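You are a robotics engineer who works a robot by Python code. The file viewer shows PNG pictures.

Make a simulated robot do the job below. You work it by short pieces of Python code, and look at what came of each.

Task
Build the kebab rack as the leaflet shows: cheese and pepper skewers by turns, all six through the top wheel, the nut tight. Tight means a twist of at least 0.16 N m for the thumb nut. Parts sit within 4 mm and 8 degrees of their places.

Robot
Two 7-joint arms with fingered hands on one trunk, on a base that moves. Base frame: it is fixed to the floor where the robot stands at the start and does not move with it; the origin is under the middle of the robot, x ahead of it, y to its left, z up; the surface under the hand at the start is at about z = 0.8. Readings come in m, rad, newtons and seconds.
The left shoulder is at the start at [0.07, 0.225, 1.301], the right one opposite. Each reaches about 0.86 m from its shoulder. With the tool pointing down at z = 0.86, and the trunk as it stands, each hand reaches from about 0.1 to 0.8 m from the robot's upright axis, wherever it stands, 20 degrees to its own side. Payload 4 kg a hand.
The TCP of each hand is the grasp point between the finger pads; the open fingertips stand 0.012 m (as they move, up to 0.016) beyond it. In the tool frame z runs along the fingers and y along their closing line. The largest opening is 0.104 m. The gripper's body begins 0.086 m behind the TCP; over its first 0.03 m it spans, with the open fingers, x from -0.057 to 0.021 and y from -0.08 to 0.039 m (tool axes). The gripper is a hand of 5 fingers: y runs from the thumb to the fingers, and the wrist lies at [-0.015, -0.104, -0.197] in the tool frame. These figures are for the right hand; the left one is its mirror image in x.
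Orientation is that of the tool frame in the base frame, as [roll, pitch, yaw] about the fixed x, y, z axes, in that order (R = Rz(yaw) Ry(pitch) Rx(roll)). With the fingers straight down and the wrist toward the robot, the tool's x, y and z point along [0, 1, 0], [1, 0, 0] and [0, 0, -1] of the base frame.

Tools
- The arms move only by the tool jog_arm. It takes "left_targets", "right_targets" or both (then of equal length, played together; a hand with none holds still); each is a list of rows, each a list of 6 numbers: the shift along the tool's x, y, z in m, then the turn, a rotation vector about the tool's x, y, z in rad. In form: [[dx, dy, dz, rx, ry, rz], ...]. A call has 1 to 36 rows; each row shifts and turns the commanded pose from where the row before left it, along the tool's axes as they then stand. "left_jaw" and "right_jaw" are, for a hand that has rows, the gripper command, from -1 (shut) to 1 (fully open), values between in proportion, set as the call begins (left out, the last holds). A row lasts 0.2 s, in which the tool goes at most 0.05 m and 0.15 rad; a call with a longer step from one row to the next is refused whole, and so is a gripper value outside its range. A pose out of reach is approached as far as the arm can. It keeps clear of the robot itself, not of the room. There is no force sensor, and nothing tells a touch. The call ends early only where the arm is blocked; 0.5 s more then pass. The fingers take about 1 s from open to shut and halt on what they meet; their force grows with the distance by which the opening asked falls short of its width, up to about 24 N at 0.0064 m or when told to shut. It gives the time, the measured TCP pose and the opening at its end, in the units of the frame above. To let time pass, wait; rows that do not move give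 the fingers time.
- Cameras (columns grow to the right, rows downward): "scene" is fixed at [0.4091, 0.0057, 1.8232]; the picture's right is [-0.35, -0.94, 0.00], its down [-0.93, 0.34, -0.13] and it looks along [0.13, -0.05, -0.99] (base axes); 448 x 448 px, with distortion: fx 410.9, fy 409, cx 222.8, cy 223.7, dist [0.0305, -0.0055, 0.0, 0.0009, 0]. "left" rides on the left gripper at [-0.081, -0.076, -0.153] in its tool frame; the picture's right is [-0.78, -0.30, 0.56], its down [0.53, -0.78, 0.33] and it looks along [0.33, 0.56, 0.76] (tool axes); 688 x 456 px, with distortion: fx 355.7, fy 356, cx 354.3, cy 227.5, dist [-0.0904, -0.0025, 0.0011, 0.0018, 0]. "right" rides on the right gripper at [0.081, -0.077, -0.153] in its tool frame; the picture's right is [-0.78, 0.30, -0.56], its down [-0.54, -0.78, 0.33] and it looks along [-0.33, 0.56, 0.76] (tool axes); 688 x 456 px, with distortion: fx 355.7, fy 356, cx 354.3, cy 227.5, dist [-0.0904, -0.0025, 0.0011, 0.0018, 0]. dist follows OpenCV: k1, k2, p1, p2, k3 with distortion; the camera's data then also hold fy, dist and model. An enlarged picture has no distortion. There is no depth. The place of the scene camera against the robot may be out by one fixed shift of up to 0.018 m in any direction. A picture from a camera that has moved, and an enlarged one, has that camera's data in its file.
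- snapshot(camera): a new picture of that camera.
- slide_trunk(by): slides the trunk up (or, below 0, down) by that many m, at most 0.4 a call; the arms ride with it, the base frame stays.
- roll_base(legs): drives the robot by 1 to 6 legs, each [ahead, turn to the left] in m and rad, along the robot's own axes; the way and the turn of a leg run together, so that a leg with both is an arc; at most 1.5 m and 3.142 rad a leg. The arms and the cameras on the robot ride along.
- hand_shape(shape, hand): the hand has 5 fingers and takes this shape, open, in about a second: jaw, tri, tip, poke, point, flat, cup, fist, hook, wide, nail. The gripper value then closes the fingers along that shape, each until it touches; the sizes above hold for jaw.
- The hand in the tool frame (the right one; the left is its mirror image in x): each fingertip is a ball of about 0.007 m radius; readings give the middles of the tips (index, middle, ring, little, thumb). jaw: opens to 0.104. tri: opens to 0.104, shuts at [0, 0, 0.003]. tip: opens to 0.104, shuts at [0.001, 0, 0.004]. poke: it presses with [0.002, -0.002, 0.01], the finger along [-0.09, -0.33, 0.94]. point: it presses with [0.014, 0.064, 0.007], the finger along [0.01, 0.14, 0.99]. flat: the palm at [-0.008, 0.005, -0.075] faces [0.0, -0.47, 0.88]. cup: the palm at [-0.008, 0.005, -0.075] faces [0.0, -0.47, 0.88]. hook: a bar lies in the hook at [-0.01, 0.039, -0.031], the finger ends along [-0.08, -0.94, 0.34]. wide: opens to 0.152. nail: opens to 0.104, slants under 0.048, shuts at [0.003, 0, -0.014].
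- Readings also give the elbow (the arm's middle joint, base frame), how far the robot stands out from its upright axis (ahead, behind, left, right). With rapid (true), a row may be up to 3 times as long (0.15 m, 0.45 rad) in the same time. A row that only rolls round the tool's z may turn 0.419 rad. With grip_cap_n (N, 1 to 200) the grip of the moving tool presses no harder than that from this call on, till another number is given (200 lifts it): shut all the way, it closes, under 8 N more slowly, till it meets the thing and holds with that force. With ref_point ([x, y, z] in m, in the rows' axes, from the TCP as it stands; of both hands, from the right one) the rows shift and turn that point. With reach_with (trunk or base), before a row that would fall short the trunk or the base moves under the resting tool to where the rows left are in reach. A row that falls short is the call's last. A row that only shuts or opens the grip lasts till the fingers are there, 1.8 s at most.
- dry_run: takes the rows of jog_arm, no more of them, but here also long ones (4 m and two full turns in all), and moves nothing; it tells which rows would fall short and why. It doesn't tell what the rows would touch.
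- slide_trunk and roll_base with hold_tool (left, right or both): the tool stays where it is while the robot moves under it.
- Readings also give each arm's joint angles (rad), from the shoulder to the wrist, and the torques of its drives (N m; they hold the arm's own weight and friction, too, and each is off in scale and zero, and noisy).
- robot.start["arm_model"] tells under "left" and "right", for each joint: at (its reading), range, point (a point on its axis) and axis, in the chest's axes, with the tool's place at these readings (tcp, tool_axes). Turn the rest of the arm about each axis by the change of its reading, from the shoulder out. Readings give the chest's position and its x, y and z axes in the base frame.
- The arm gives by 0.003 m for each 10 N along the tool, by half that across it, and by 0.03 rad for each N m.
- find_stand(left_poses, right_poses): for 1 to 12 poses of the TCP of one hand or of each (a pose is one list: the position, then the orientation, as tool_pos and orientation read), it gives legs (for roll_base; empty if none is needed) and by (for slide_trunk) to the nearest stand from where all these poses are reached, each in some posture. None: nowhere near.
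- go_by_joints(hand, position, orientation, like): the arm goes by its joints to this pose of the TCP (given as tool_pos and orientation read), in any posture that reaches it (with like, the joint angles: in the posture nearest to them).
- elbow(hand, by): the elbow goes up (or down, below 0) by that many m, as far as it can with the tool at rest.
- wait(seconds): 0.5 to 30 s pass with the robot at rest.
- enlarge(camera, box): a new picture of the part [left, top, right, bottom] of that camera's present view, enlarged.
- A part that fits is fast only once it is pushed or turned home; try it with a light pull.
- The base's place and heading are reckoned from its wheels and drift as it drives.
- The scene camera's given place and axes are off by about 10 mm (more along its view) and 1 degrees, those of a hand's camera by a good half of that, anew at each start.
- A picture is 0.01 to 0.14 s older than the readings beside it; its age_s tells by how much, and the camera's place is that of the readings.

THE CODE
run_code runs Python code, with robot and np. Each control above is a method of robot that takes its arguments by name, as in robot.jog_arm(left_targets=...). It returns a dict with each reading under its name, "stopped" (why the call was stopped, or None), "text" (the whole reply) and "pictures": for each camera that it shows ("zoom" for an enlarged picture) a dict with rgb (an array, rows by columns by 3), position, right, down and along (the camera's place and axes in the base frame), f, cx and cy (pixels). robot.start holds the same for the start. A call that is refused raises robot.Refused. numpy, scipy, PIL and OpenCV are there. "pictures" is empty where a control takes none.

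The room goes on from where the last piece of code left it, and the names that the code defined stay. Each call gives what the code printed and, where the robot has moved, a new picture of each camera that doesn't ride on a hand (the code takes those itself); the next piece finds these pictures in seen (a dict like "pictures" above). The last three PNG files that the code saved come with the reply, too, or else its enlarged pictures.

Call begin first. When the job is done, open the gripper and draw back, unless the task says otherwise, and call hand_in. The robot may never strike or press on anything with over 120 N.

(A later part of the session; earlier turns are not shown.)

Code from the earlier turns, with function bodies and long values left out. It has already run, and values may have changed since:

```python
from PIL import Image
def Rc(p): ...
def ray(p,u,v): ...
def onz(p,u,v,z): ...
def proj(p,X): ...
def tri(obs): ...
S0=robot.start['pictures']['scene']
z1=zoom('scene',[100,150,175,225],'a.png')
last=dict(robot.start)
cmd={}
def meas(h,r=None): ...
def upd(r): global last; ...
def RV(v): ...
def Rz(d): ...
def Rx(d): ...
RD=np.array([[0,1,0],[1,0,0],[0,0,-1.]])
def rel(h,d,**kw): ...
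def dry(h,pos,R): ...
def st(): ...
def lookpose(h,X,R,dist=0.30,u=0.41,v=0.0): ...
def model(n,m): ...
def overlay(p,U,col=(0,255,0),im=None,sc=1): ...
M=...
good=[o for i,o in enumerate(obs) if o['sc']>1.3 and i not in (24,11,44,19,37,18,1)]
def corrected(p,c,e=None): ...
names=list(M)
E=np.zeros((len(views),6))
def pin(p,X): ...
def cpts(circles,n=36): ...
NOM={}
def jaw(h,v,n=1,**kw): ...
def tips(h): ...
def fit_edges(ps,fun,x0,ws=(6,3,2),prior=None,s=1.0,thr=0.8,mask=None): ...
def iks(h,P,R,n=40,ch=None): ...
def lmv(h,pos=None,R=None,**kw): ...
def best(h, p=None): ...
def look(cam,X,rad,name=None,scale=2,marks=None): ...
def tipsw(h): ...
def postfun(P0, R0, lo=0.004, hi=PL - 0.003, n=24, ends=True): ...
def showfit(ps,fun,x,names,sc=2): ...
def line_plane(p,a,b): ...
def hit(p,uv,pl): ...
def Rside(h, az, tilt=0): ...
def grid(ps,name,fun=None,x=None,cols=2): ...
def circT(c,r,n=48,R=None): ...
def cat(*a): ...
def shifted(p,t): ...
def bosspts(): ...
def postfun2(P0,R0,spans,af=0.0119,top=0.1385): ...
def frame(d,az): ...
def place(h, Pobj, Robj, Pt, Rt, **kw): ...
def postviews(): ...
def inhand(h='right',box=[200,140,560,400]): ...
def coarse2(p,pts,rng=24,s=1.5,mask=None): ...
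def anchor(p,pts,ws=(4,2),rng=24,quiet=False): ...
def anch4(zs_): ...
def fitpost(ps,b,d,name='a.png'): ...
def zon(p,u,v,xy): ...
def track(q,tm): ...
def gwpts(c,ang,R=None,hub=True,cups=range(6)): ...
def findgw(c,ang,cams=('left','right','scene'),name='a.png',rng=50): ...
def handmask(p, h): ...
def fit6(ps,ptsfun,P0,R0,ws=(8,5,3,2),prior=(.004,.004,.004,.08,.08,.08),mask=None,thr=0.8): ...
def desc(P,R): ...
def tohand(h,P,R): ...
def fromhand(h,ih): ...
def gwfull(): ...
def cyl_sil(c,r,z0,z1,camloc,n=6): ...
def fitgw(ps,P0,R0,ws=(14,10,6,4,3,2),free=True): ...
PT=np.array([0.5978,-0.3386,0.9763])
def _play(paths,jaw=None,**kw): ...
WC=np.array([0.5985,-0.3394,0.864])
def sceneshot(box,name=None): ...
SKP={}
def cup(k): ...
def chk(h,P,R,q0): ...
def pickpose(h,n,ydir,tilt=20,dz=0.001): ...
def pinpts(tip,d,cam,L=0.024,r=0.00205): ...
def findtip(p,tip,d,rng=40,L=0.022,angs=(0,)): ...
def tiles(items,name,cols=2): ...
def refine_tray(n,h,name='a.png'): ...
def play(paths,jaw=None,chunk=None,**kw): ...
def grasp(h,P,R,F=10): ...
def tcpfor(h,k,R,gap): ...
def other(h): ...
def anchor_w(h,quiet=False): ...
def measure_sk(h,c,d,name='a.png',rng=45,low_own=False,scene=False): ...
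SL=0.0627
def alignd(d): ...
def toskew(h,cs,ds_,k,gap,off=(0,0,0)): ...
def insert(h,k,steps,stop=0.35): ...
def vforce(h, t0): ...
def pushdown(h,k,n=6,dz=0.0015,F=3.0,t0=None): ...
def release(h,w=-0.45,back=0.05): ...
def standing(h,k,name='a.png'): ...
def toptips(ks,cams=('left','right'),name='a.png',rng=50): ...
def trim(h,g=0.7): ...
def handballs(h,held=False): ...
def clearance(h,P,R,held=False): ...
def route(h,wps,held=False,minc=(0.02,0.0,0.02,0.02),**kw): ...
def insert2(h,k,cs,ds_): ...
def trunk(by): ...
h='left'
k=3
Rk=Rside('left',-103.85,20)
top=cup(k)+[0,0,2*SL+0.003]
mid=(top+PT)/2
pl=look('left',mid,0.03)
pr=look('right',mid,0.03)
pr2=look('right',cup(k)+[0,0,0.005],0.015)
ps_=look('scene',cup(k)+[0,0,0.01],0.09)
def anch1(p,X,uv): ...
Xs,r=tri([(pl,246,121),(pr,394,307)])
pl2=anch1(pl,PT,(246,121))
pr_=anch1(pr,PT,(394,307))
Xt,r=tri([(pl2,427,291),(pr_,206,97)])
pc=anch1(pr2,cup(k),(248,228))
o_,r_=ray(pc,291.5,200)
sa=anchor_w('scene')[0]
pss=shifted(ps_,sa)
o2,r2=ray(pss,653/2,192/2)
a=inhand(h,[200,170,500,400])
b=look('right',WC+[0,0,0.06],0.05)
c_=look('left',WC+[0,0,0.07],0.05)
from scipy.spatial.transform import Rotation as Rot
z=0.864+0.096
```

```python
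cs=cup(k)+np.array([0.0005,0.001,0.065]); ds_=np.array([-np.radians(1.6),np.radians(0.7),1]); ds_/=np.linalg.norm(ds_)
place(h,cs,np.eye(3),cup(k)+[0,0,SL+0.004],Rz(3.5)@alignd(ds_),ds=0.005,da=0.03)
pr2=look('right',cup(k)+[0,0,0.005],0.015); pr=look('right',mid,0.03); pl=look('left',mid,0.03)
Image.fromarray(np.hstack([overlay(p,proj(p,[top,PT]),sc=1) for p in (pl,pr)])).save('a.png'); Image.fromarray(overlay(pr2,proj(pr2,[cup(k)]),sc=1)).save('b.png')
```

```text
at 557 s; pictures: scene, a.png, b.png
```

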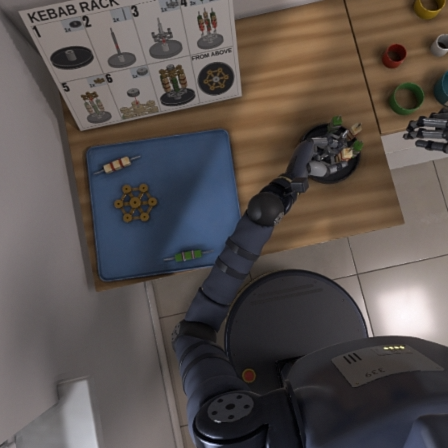

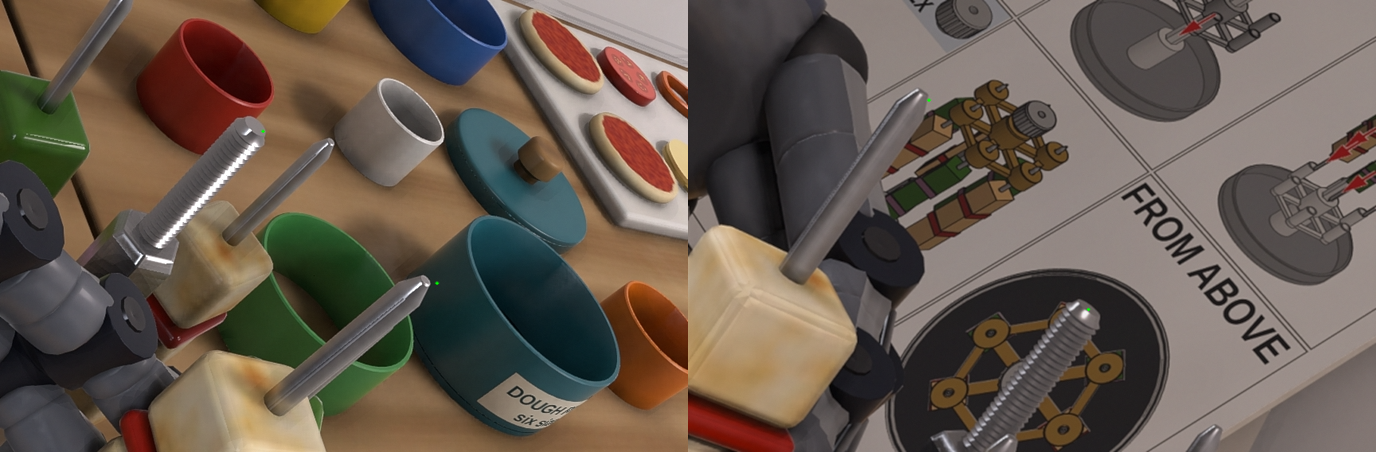

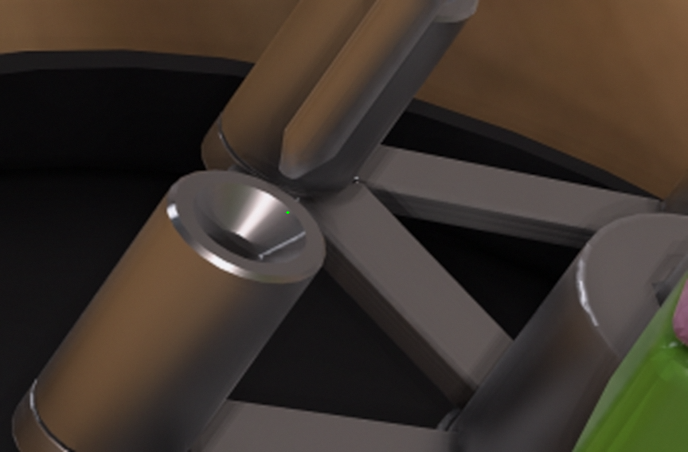

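```python
def insert3(h,k,gap):
    rel(h,[0,0,-gap],ds=0.002); t0=last[h+'_joint torques']; dep=0
    for dz in (0.004,0.005,0.005,0.005,0.002,0.0015,0.0015,0.0015):
        rel(h,[0,0,-dz],ds=0.002); dep+=dz; f=vforce(h,t0); print(round(dep*1000,1),f.round(1),last[h+'_width'])
        if f[2]>3.2: break
    o=other(h); grid([look(o,cup(k)+[0,0,0.10],0.04),look(o,cup(k)+[0,0,0.015],0.04)],'a.png'); return dep
insert3(h,k,0.005)
```

```text
4.0 [-0.6  0.8  0.4] 0.0127
9.0 [-0.2  0.3  0.4] 0.0126
14.0 [-1.6  2.1  1.5] 0.0127
19.0 [-2.2  3.5  2.2] 0.0128
21.0 [-0.   1.   2.1] 0.0128
22.5 [ 0.2 -0.1  2.8] 0.0137
24.0 [-2.1  2.2  5.7] 0.0138
at 563 s; pictures: scene, a.png
```

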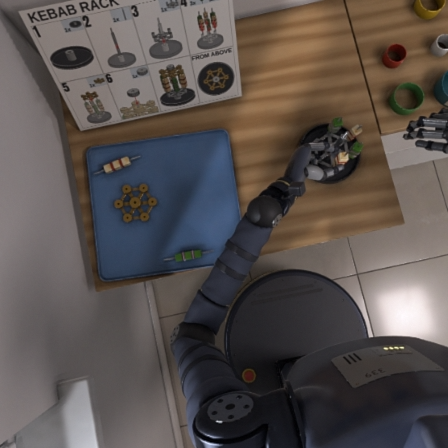

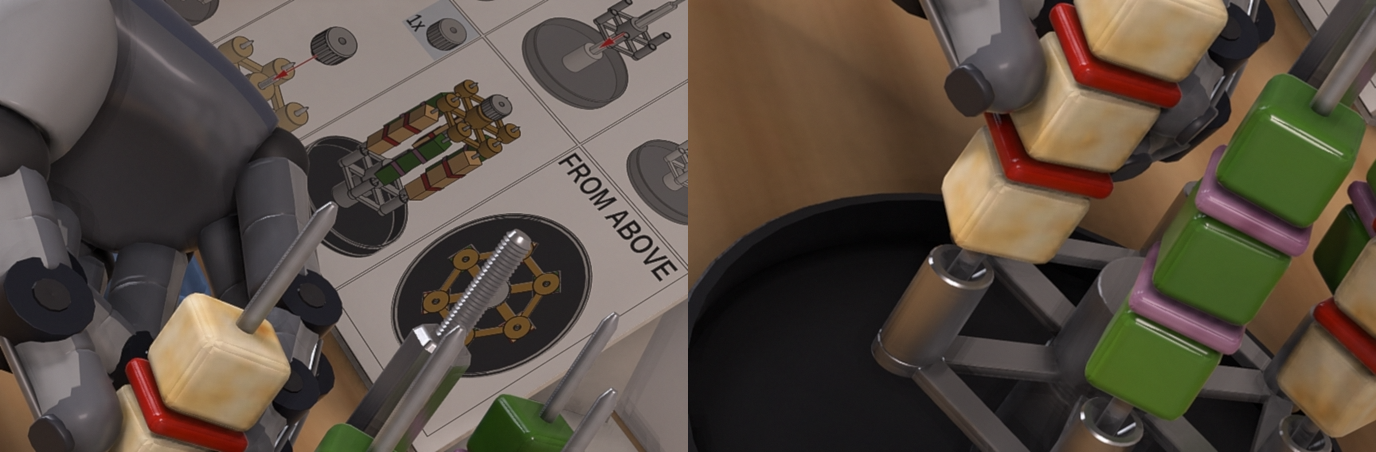

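```python
out=np.array([np.cos(np.radians(166)),np.sin(np.radians(166)),0])
rel(h,[0,0,0.002]); 
upd(robot.jog_arm(left_targets=[[0]*6],left_jaw=-0.54,grip_cap_n=200)); print(last['left_width'],tips(h)[[0,1,4]].ravel()*1000)
rel(h,out*0.001)
a=look('scene',cup(3)+[0,0,0.07],0.05)
z=cmd[h][1][:,2].copy(); z[2]=0; z/=np.linalg.norm(z)
lmv(h,cmd[h][0]-z*0.02+[0,0,0.002],ds=0.004); b=look('scene',cup(3)+[0,0,0.07],0.05)
lmv(h,cmd[h][0]-z*0.05+[0,0,0.02],ds=0.01)
grid([a,b],'b.png')
TT=toptips([3,4,5,0])
```

```text
0.024 [ -9.8  19.6   4.3   7.9  18.7   3.7   0.4 -19.7   3.4]
3 [  4.1  -3.7 104.5] [0.38 0.38]
4 [  3.    4.9 104.9] [0.02 0.02]
5 [  0.5   5.5 102.5] [0.8 0.8]
0 [ -0.7   5.2 104.8] [0.13 0.13]
at 569 s; pictures: scene, b.png
```

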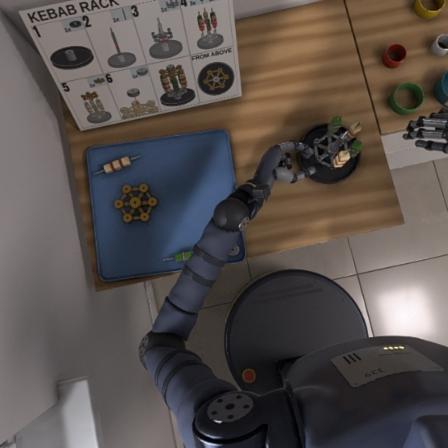

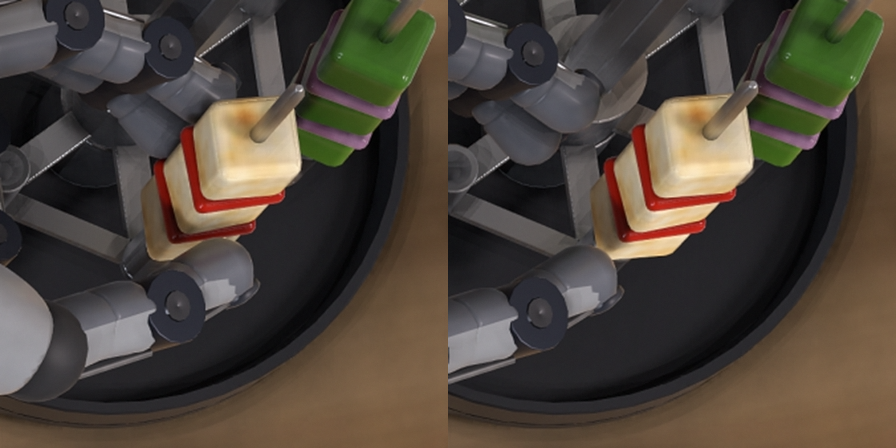

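```python
o=refine_tray('c1','scene','b.png'); SKP['c1']=tuple(o)
P,R=pickpose('left','c1',0); print(P,R,clearance(h,P+[0,0,0.04],R))
jaw(h,-0.38,grip_cap_n=200)
print(route(h,[([0.60,-0.19,0.96],Rside('left',-98,30)),([0.66,-0.08,0.97],Rside('left',-95,60)),([0.73,0.08,0.91],R),(P+[0,0,0.04],R)])); st()
```

```text
[ 0.0893 -0.0317  0.    ] 4.0
[0.0297 0.136  0.    ] 4.0
len 0.12515940572194192
[0.752  0.1635 0.8191] [[-0.0423  0.999  -0.0154]
 [ 0.9387  0.0451  0.3417]
 [ 0.342   0.     -0.9397]] [0.2885 0.0192 0.076  0.0871]
ELBOW GUARD [0.3073, 0.2049, 0.9584]
elbow lowered [0.3073, 0.2049, 0.9584] -> [0.2775, 0.1531, 0.9244]
ELBOW GUARD [0.3404, 0.2121, 0.9791]
elbow lowered [0.3404, 0.2121, 0.9791] -> [0.3286, 0.1385, 0.9424]
ELBOW GUARD [0.3773, 0.1922, 0.9945]
elbow lowered [0.3773, 0.1922, 0.9945] -> [0.365, 0.1134, 0.9562]
True
left [0.7525 0.1657 0.8604] err [0.5396 2.1754 1.299 ] [ 0.1576  0.254  -0.2464] w 0.0306 
   q [0.461, 0.412, -0.119, 1.487, -0.002, -1.339, 0.124] elb [0.3576, 0.1647, 0.9679]
right [ 0.5339 -0.4605  0.9816] err [-0.5603  0.7959 -0.9378] [-0.1469 -0.2581  0.1036] w 0.0257 
   q [0.136, 1.274, -0.442, 1.943, 2.482, -0.447, -1.396] elb [0.1087, -0.6999, 1.1293]
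t 582.0 chest [0.0858, -0.1513, 1.2304] [0.0882, -0.1522, -0.152] [0.674, 0.27, 0.455, 0.613]
at 582 s; pictures: scene, b.png
```

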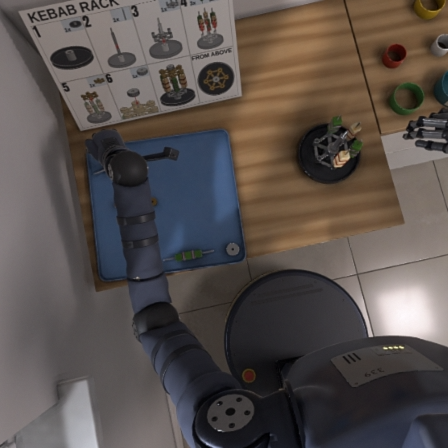

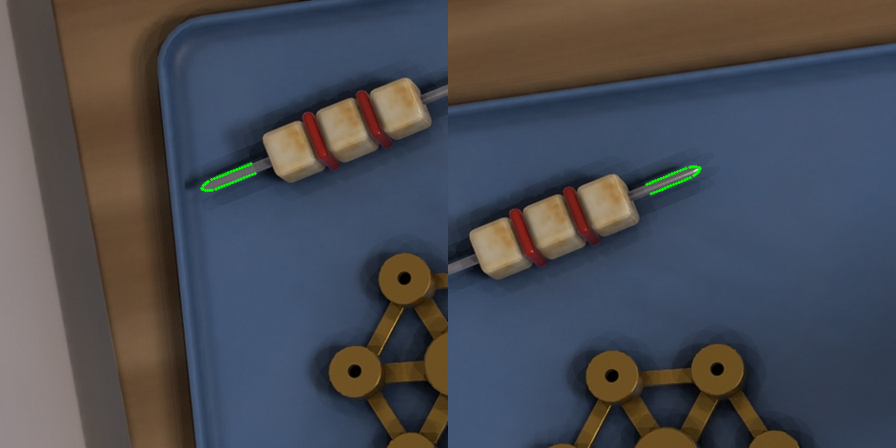

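```python
trim(h); lmv(h,P+[0,0,0.025],R,ds=0.01); trim(h)
p1=look('left',P,0.09); Image.fromarray(overlay(p1,proj(p1,list(SKP['c1'])),sc=1)).save('b.png')
grasp(h,P,R)
```

```text
True [-0.0009  0.0007  0.0014] [12.87, 5.53, 3.07, 6.7, -0.4, 0.66, 0.15]
0.0156 [ -7.8  15.9   3.5   9.3  14.3   3.5   0.3 -16.3   3.2]
0.0146 [ -7.8  15.9   3.5   9.3  14.3   3.5  -1.1 -15.6   2.9]
0.0137 [ -7.8  15.9   3.5   9.4  13.4   4.8   0.1 -16.    2.3]
at 589 s; pictures: scene, b.png, a.png
```

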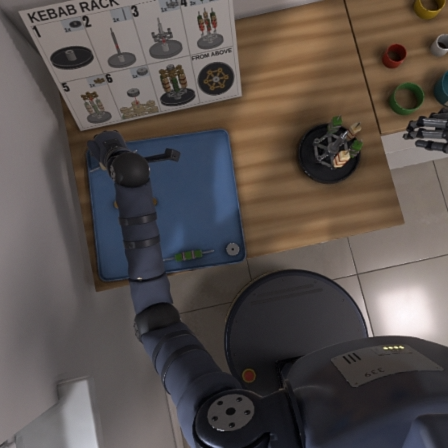

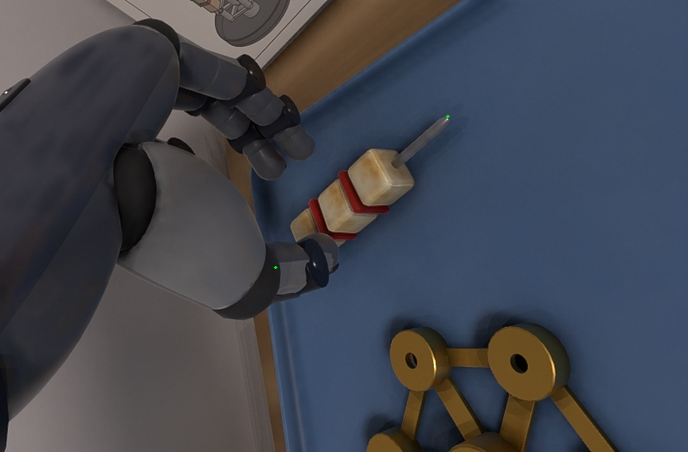

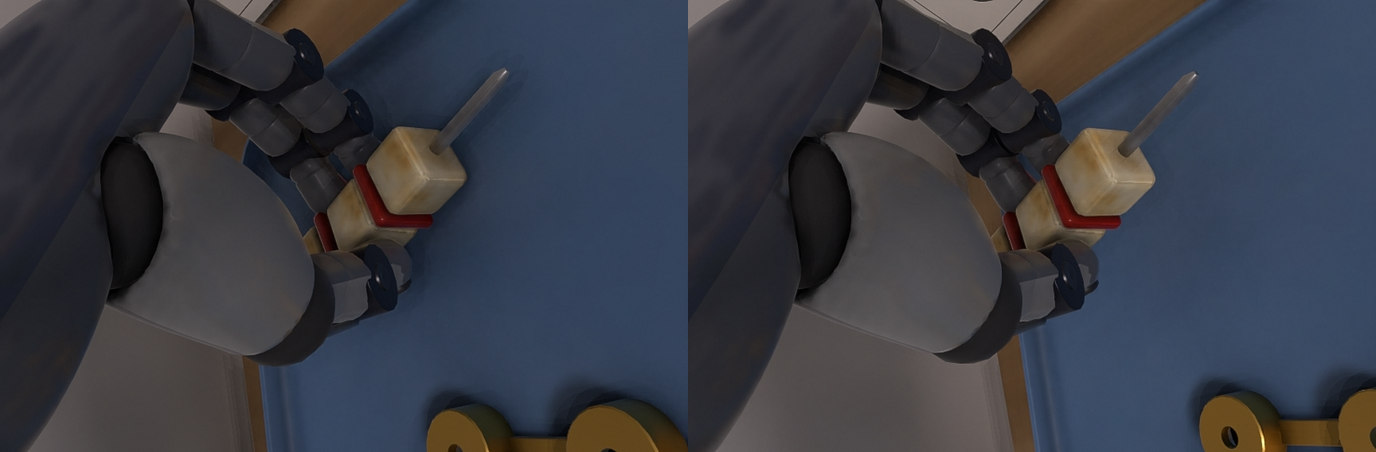

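```python
def obs_at(hh,A,X,dist=0.31,tilt=-38,u=0.41):
    y=A-180
    for i in range(6):
        Ro=Rz(y)@RD@Rx(tilt); Po=lookpose(hh,X,Ro,dist,u=u); s=1 if hh=='right' else -1
        C=Po+Ro@np.array([0.081*s,-0.0765,-0.153]); a=np.degrees(np.arctan2(C[1]-WC[1],C[0]-WC[0])); y+=((A-a+180)%360-180)
    return Po,Ro,C,y
k=1; Rk=Rside('left',-133.85,20)
Po,Ro,C,y=obs_at('right',206,WC+[0,0,0.05],0.32); print(Po,C,y,clearance('right',Po,Ro)); print(dry('right',Po,Ro)[:200])
print(route('right',[(Po,Ro)]))
print(route(h,[([0.73,0.10,0.91],cmd[h][1]),([0.69,-0.08,1.01],Rside('left',-95,60)),([0.66,-0.20,1.08],Rside('left',-110,30)),(tcpfor(h,k,Rk,0.155),Rk)],held=True)); st()
grid([look('right',cup(1)+[0,0,0.11],0.15),look('left',cup(1)+[0,0,0.12],0.12)],'a.png')
```

```text
[ 0.5196 -0.4653  0.992 ] [ 0.3451 -0.463   1.0655] 26.898776948960972 [0.0656 0.1411 0.7462 1.    ]
every row is in reach
right fingertips at the last pose, as now bent (base frame): [[0.532, -0.448, 1.001], [0.54, -0.464, 1.001], [0.495, -0.505, 1.031], [0.496, -0.517, 1.035], [0.505, -0.471, 0.975
True
True
left [ 0.6288 -0.3083  1.0803] err [-0.9565 -1.4371 -3.0669] [ 0.5163  0.1531 -0.0928] w 0.0136 
   q [0.84, 0.164, -0.513, 1.314, 1.59, -1.225, 0.377] elb [0.4473, 0.0675, 1.0248]
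right [ 0.5197 -0.4643  0.9908] err [ 0.1405  1.0155 -1.2048] [-0.0675  0.0064 -0.0727] w 0.0257 
   q [-0.161, 1.431, -0.307, 2.204, 2.485, 0.087, -1.297] elb [0.0832, -0.7092, 1.1759]
t 598.7 chest [0.0859, -0.1524, 1.2296] [0.0882, -0.1522, -0.152] [0.647, 0.27, 0.341, 0.624]
Traceback (most recent call last):
  File "code122", line 11, in <module>
    grid([look('right',cup(1)+[0,0,0.11],0.15),look('left',cup(1)+[0,0,0.12],0.12)],'a.png')
          ~~~~^^^^^^^^^^^^^^^^^^^^^^^^^^^^^^^^
  File "code27", line 19, in look
    q=cor(z)
  File "code21", line 3, in cor
    return corrected(p,C[p.get('cam','scene')],e)
                       ~^^^^^^^^^^^^^^^^^^^^^^
IndexError: only integers, slices (`:`), ellipsis (`...`), numpy.newaxis (`None`) and integer or boolean arrays are valid indices
at 599 s; pictures: scene, 1463_zoom.png
```

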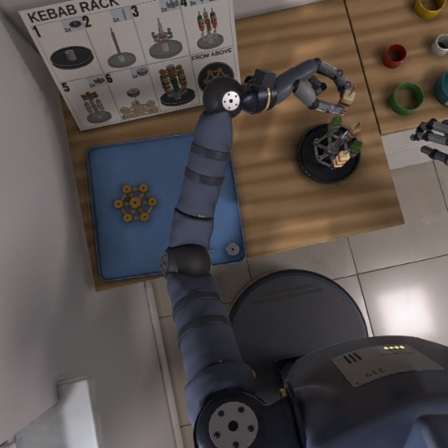

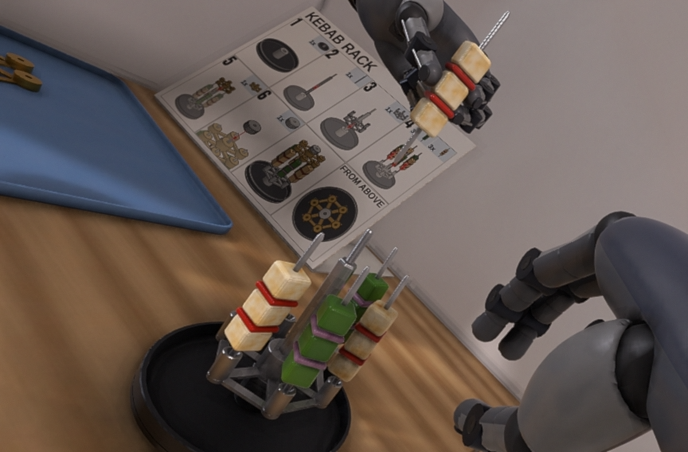

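```python
from scipy.optimize import least_squares
Cs=np.concatenate([Rc(S0).T@(np.array(ps_['position'])-np.array(z1['position'])),Rot.from_matrix(Rot.from_matrix(Rc(z1)).as_matrix().T@Rc(ps_)).as_rotvec()]); print('scene from pair',Cs*1000)
for nm in ('pl','p1','c_','pr','pr2','qr','ql'):
    p_=globals()[nm]; hh=p_['cam']; Pm,Rm=p_['tool']; t_,Rn=NOM[hh]; Rr=Rm@Rn
    print(nm,np.concatenate([Rr.T@(np.array(p_['position'])-(Pm+Rm@t_)),Rot.from_matrix(Rr.T@Rc(p_)).as_rotvec()])*1000)
print(len(good),E.shape,list(M),names)
Cn={}
for cam in ('left','right','scene'):
    gg=[o for o in good if o['p']['cam']==cam and 'e' in o]
    def f(c):
        r=[]
        for o in gg:
            q=corrected(o['p'],c,E[o['vi']]); Ue,N,ok,I=o['e']; X=cpts(model(o['n'],M[o['n']]))
            d=((pin(q,X)-Ue)*N).sum(1)[ok]; r.append(np.sign(d)*np.sqrt(np.log1p((d/0.7)**2))*0.5)
        return np.concatenate(r+[c/np.array([.008]*3+[.012]*3)])
    def f0(c):
        r=[]
        for o in gg:
            q=corrected(o['p'],c,E[o['vi']]); Ue,N,ok,I=o['e']; X=cpts(model(o['n'],M[o['n']]))
            r.append(((pin(q,X)-Ue)*N).sum(1)[ok])
        return np.concatenate(r+[c/np.array([.008]*3+[.012]*3)])
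    try:
        x0=least_squares(f0,np.zeros(6),x_scale=0.001,loss='soft_l1').x
        s_=least_squares(f,x0,x_scale=0.001); Cn[cam]=s_.x; print(cam,len(gg),s_.x*1000,s_.cost,len(s_.fun))
    except Exception as e: print(cam,e)
```

```text
scene from pair [ 11.5119   4.9588  10.1457 -11.3064 -14.2222  -3.9703]
pl [-2.7008  3.2752 -9.9002 -0.6219  2.0009  2.5694]
p1 [-1.7389  4.6665 -8.6372 -1.0691  3.1856  3.7762]
c_ [-2.5344  3.8805 -8.4135 -0.5308  2.7817  2.1642]
pr [ 3.5429  5.8473 -6.9813  6.2206  1.8024 -5.1957]
pr2 [ 3.5429  5.8473 -6.9813  6.2206  1.8024 -5.1957]
qr [ 3.1365  4.4214 -5.2837  2.4779  3.5617 -4.7181]
ql [-2.0045  3.965  -8.4201 -1.0128  1.911   1.4852]
46 (22, 6) ['GW', 'BW', 'NUT', 'BOSS'] ['GW', 'BW', 'NUT', 'BOSS']
left 20 [-2.4879  4.3987 -8.565  -0.8459  3.0654  2.4002] 289.0597439805734 6357
right 22 [ 3.7838  4.7507 -5.3503  6.5514  2.3002 -6.4351] 336.05585152799483 6694
scene 4 [ 11.5124   4.9588  10.1464 -11.3064 -14.2222  -3.9703] 33.11711397388091 1048
at 599 s; pictures: none, as the robot has not moved
```

```python
C=dict(Cn); CAL_BACKUP={k_:v.copy() for k_,v in Cn.items()}
trim(h); lmv(h,tcpfor(h,k,Rk,0.115),Rk,ds=0.015); trim(h)
Tl=anchor_w('left')[0]; Tr=anchor_w('right')[0]
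grid([look('right',cup(1)+[0,0,0.14],0.12),look('left',cup(1)+[0,0,0.14],0.12)],'b.png')
cs,ds_=measure_sk(h,cup(k)+[0,0,SL+0.115],[0,0,1],rng=70); print((cs-cup(k))*1000,(cs-ds_*SL-cup(k))*1000)
```

```text
anchor left [ 0.55 -1.41  0.71] 1.94 (143, 0.4892399839543845, 0.8181818181818182)
anchor right [ 1.27 -0.92  1.04] 1.89 (165, 0.6447833535571036, 0.6848484848484848)
anchor left [ 0.55 -1.42  0.72] 1.95 (144, 0.5038976014511811, 0.8263888888888888)
anchor right [ 1.27 -0.92  1.05] 1.87 (164, 0.6370417092979738, 0.676829268292683)
left 1 3.26 | right 1 2.76 | right -1 3.19 | res 1.22
fit (107, 0.43989297772912705, 0.8130841121495327) lean deg [ 1.93 -2.03]
[  1.8864   1.2172 175.3634] [ -0.2269   3.4424 112.7385]
at 600 s; pictures: scene, b.png, a.png
```

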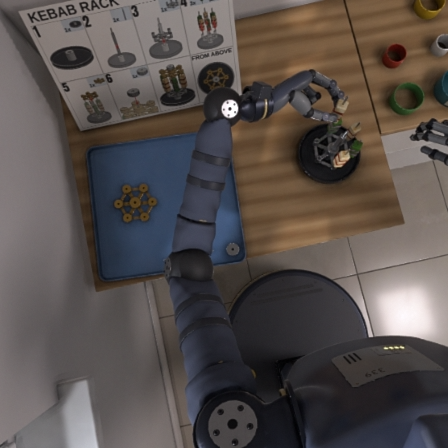

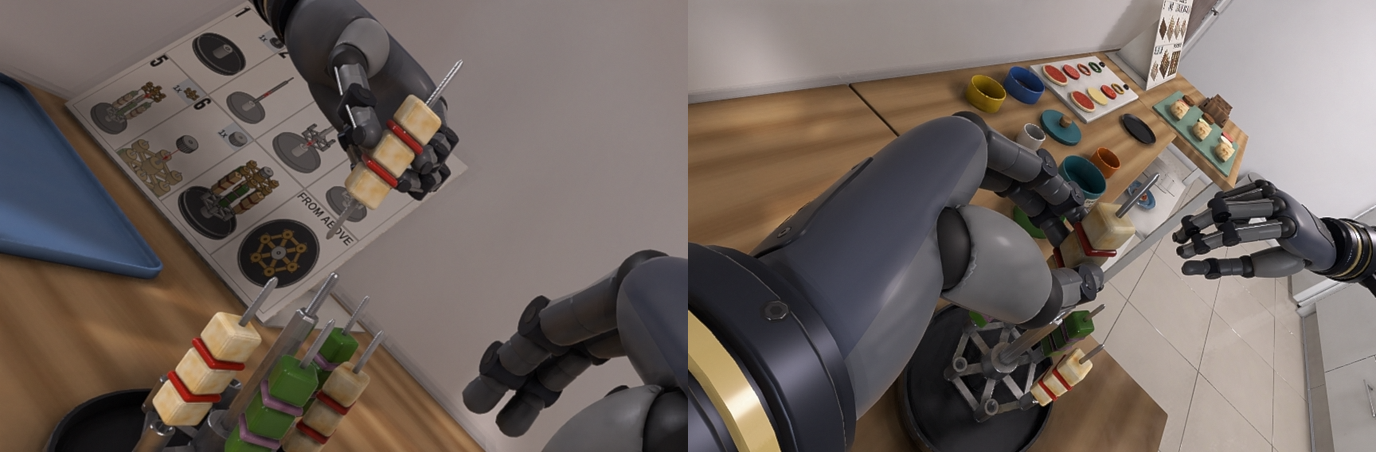

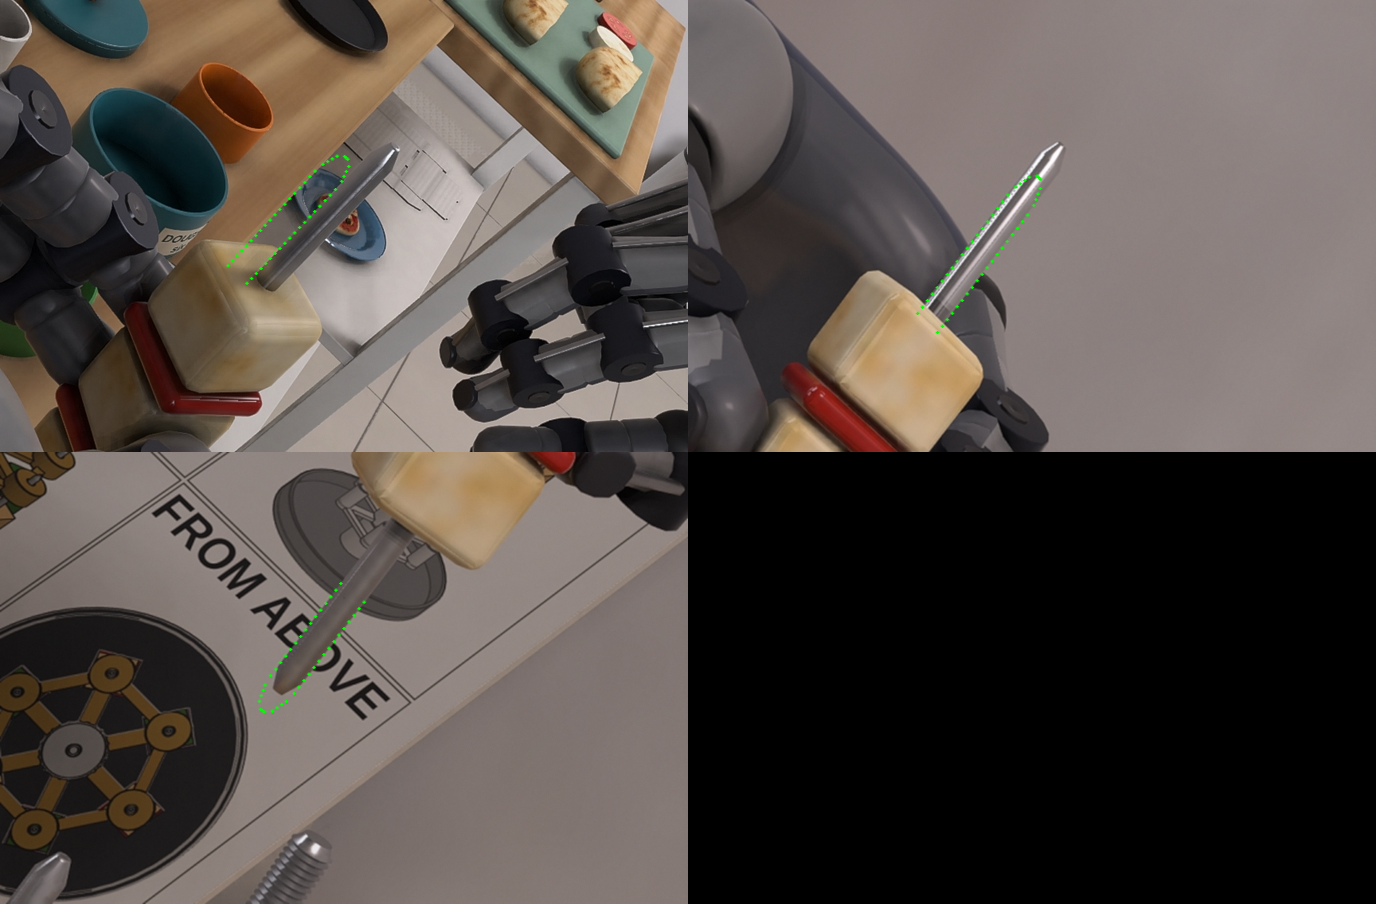

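```python
def shots(h,c,T,name='a.png'):
    o=other(h); ps=[]
    for cam,s_ in ((h,1),(o,1),(o,-1)):
        tip=c+s_*np.array([0,0,SL]); ps.append(shifted(look(cam,tip-[0,0,s_*0.008],0.03),T[cam]))
    grid(ps,name); return ps
def solve_sk(ps,uv,name='a.png'):
    def f(x):
        d=np.array([x[3],x[4],1.]); d/=np.linalg.norm(d)
        return np.concatenate([proj(p,x[:3]+s_*d*SL)[0]-u for p,u,s_ in zip(ps,uv,(1,1,-1))])
    up,_=tri([(ps[0],*uv[0]),(ps[1],*uv[1])])
    s_=least_squares(f,np.r_[up-[0,0,SL],0,0],x_scale=[.001]*3+[.01]*2); x=s_.x; d=np.array([x[3],x[4],1.]); d/=np.linalg.norm(d)
    print('res px',s_.fun.round(1),'lean',np.degrees(d[:2]).round(2))
    Image.fromarray(np.hstack([overlay(p,proj(p,pinpts(x[:3]+sg*d*SL,-sg*d,p['position'],0.027,r=0.00195)[0])) for p,sg in zip(ps,(1,1,-1))])).save(name)
    return x[:3],d
T={'left':Tl,'right':Tr}
ps3=shots(h,cup(k)+[0,0,SL+0.115],T,'b.png')
cs,ds_=solve_sk(ps3,[(394,151),(373,145),(280,240)]); print((cs-cup(k))*1000,(cs-ds_*SL-cup(k))*1000)
```

```text
res px [ 1.3 -1.9 -2.2  0.9 -0.   0. ] lean [ 0.66 -2.32]
[ -1.1347  -0.7296 179.8338] [ -1.8559   1.8136 117.1895]
at 600 s; pictures: b.png
```

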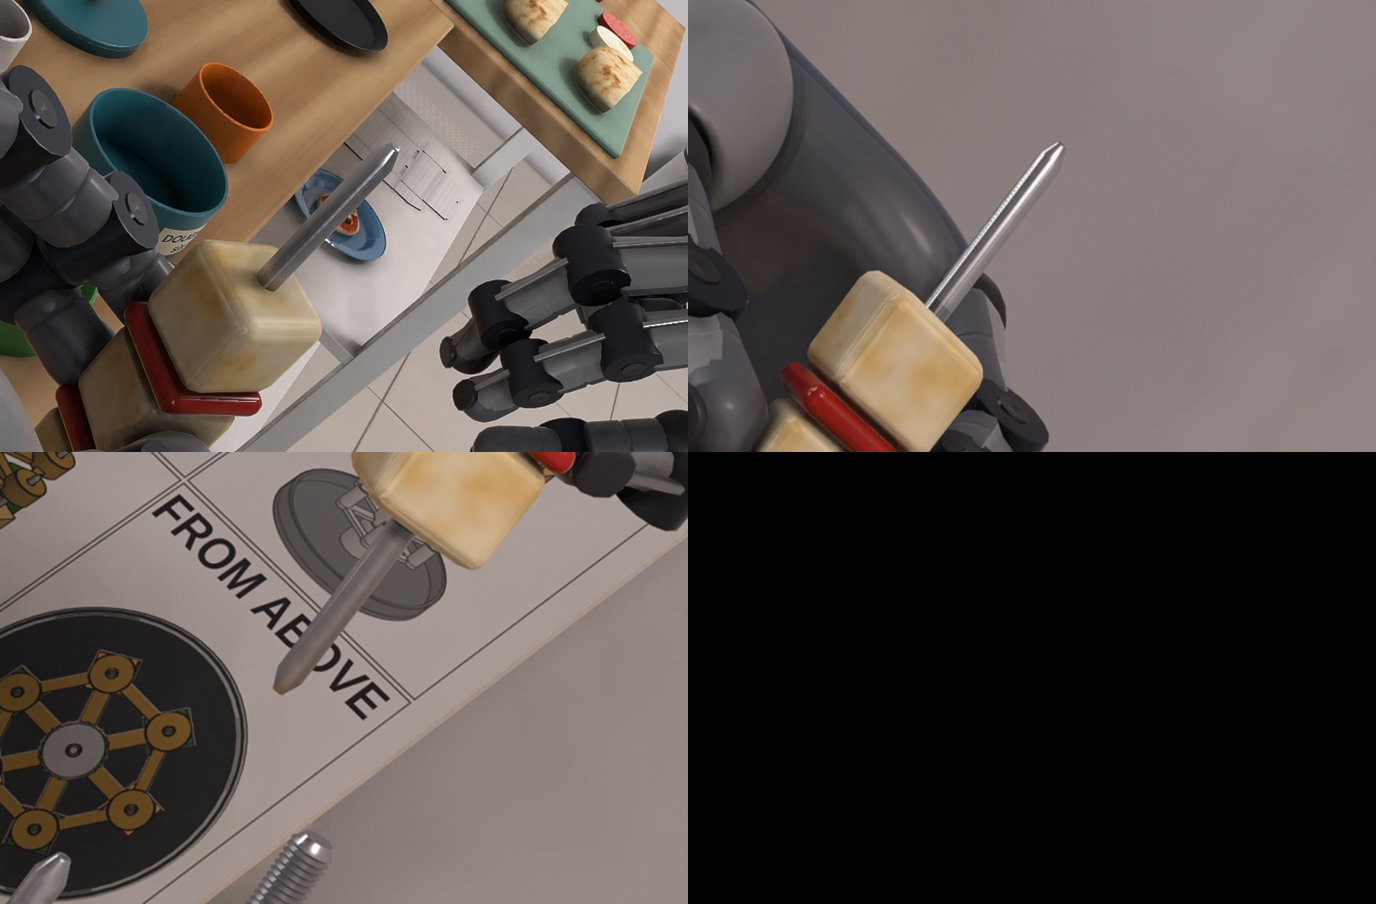

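```python
def solve_sk(ps,uv,base=None,name='a.png',extra=[]):
    def f(x):
        d=np.array([x[3],x[4],1.]); d/=np.linalg.norm(d)
        r=[proj(p,x[:3]+s_*d*SL)[0]-u for p,u,s_ in zip(ps,uv,(1,1,-1))]+[proj(p,x[:3]+s_*d*SL)[0]-u for p,u,s_ in extra]
        if base is not None:
            a_,b_=proj(ps[0],[x[:3]+d*SL,x[:3]+d*(SL-0.03)]); t=(b_-a_)/np.linalg.norm(b_-a_); w=np.array(base)-np.array(uv[0]); r.append([2*(t[0]*w[1]-t[1]*w[0])])
        return np.concatenate(r)
    up,_=tri([(ps[0],*uv[0]),(ps[1],*uv[1])])
    s_=least_squares(f,np.r_[up-[0,0,SL],0,0],x_scale=[.001]*3+[.01]*2); x=s_.x; d=np.array([x[3],x[4],1.]); d/=np.linalg.norm(d)
    print('res px',s_.fun.round(1),'lean',np.degrees(d[:2]).round(2))
    return x[:3],d
cs,ds_=solve_sk(ps3,[(394,151),(373,145),(280,240)],(265,285)); print((cs-cup(k))*1000,(cs-ds_*SL-cup(k))*1000)
Ts=anchor_w('scene')[0]
p=shifted(look('scene',cs,0.07),Ts); Image.fromarray(overlay(p,proj(p,[cs+ds_*SL,cs-ds_*SL,PT]),sc=2)).save('a.png'); print(proj(p,[cs+ds_*SL,cs-ds_*SL,PT])*2)
```

```text
res px [ 0.8 -3.5 -1.7 -0.4 -1.7  1.6 -1.5] lean [ 1.64 -1.79]
[ -1.9622  -1.1403 180.0551] [ -3.753    0.8135 117.4111]
anchor scene [ 0.37 -0.4   0.22] 2.02 (165, 0.38585818139788863, 0.8181818181818182)
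[[601.7475 148.3612]
 [370.4071 502.087 ]
 [592.1104 594.7039]]
at 600 s; pictures: a.png
```

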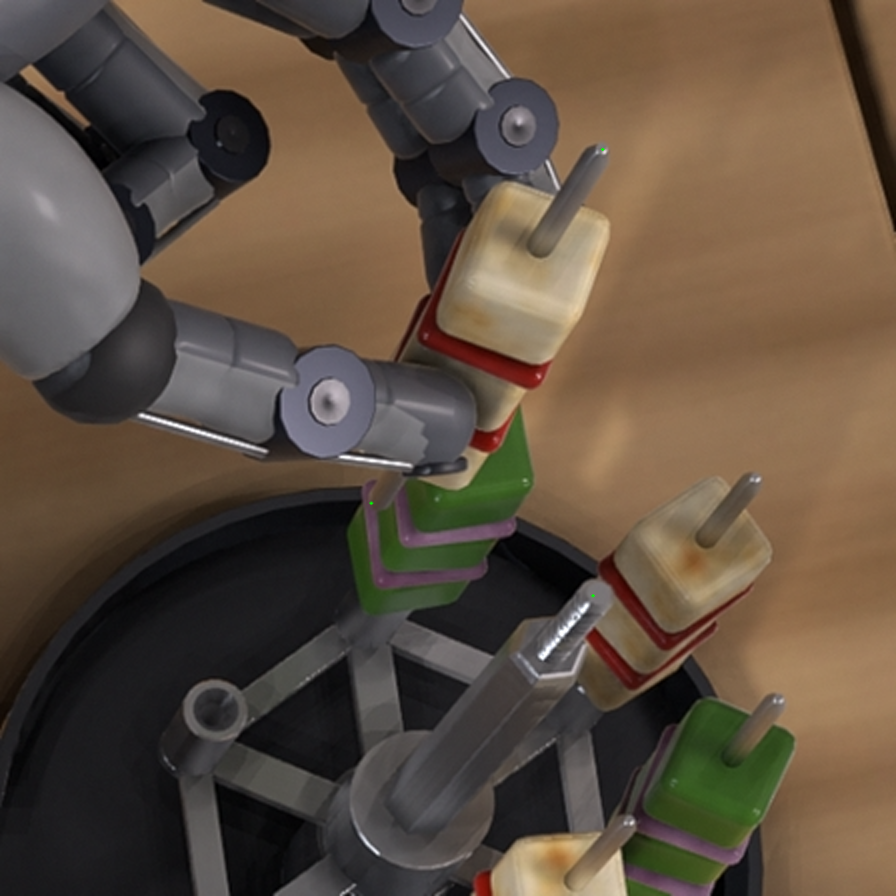

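```python
cs,ds_=solve_sk(ps3,[(394,151),(373,145),(280,240)],(265,285),extra=[(p,(601/2,151/2),1),(p,(377/2,503/2),-1)]); print((cs-cup(k))*1000)
place(h,cs,np.eye(3),cup(k)+[0,0,SL+0.10],Rz(-2.5)@alignd(ds_),ds=0.005,da=0.03)
P0=cmd[h][0].copy(); b0=best(h)[0]-cmd[h][0]
lmv(h,P0-[0,0,0.06],ds=0.012); t0=last['left_joint torques']; lmv(h,P0-[0,0,0.094],ds=0.006); print(vforce(h,t0).round(1),(best(h)[0]-cmd[h][0]-b0)*1000); st()
Tl=anchor_w('left')[0]; Tr=anchor_w('right')[0]; Ts=anchor_w('scene')[0]
ps3=shots(h,cup(k)+[0,0,SL+0.006],{'left':Tl,'right':Tr},'b.png')
p=shifted(look('scene',cup(k)+[0,0,0.06],0.06),Ts); Image.fromarray(overlay(p,proj(p,[cup(k),cup(k)+[0,0,0.006],cup(k)+[0,0,0.006+2*SL],PT]),sc=2)).save('a.png')
print([proj(q,cup(k)+[0,0,0.006+(2*SL if i<2 else 0)]) for i,q in enumerate(ps3)],proj(ps3[2],cup(k)))
```

```text
res px [ 1.4 -3.2 -1.8 -1.  -1.5  2.6  0.4 -1.1 -1.7  0.4 -0.7] lean [ 1.81 -1.6 ]
[ -2.2295  -1.3096 180.0965]
[ 0.3 -0.5 -0. ] [ 0.8538 -0.4611  1.2614]
left [ 0.6309 -0.3061  0.9323] err [-0.7993 -1.123  -0.4414] [ 0.3967  0.188  -0.3061] w 0.0136 
   q [0.728, 0.091, -0.51, 0.958, 1.682, -1.218, -0.127] elb [0.4207, 0.0469, 0.9956]
right [ 0.5197 -0.4639  0.9909] err [ 0.1405  1.4155 -1.1048] [-0.0675  0.0064 -0.0727] w 0.0257 
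   q [-0.162, 1.435, -0.304, 2.206, 2.487, 0.089, -1.293] elb [0.0832, -0.7092, 1.1759]
t 604.6 chest [0.0854, -0.1537, 1.2299] [0.0882, -0.1522, -0.152] [0.651, 0.27, 0.318, 0.624]
anchor left [-0.54 -1.58  1.64] 1.31 (104, 0.6983989262424211, 0.7307692307692307)
anchor right [ 1.22 -0.85  1.03] 1.7 (139, 0.8031603596289709, 0.6115107913669064)
anchor scene [ 0.42 -0.41  0.23] 1.79 (159, 0.4782466583703462, 0.7924528301886793)
[array([[367.5444, 167.5332]]), array([[349.5867, 170.8071]]), array([[287.4393, 245.8285]])] [[265.6416 277.5383]]
at 605 s; pictures: scene, b.png, a.png
```

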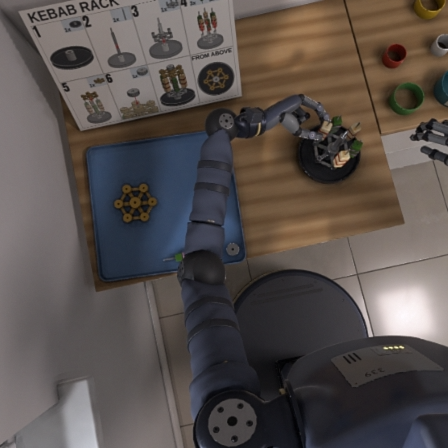

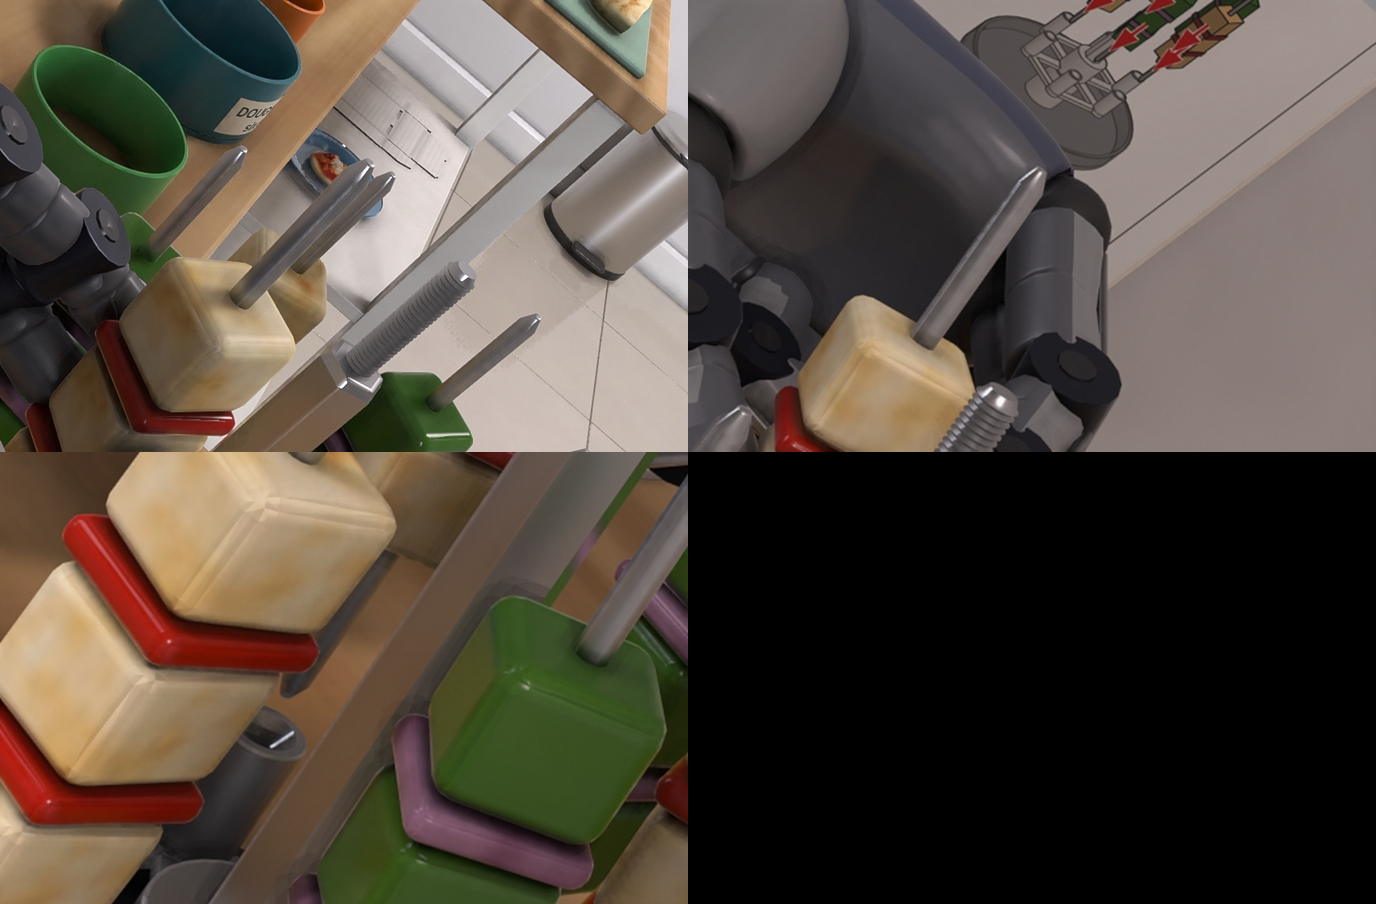

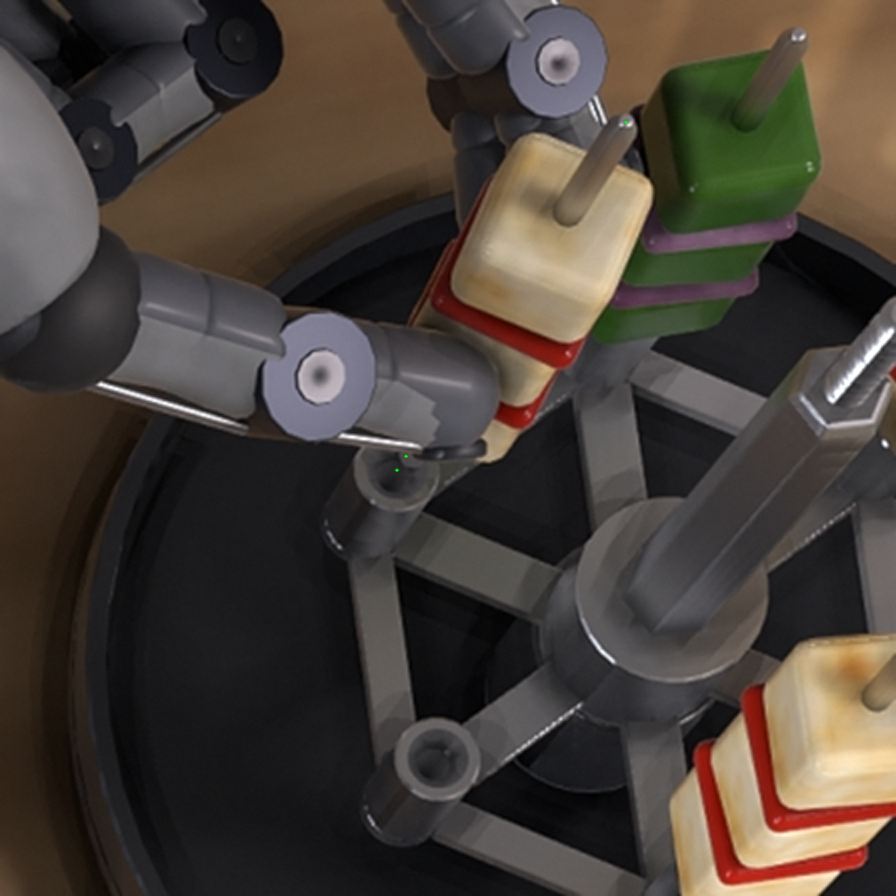

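```python
insert3(h,k,0.006)
Image.fromarray(overlay(look('scene',cup(k)+[0,0,0.04],0.06),[],sc=2)).save('b.png')
```

```text
4.0 [-0.4 -0.1  0.4] 0.0136
9.0 [0.5 0.  0.1] 0.0127
14.0 [0.9 0.5 0.1] 0.0127
19.0 [ 0.4 -0.   0.2] 0.0127
21.0 [0.6 0.4 1.2] 0.0127
22.5 [ 0.2 -0.9  1.8] 0.0127
24.0 [ 1.1 -0.1  3.3] 0.0127
at 611 s; pictures: scene, a.png, b.png
```

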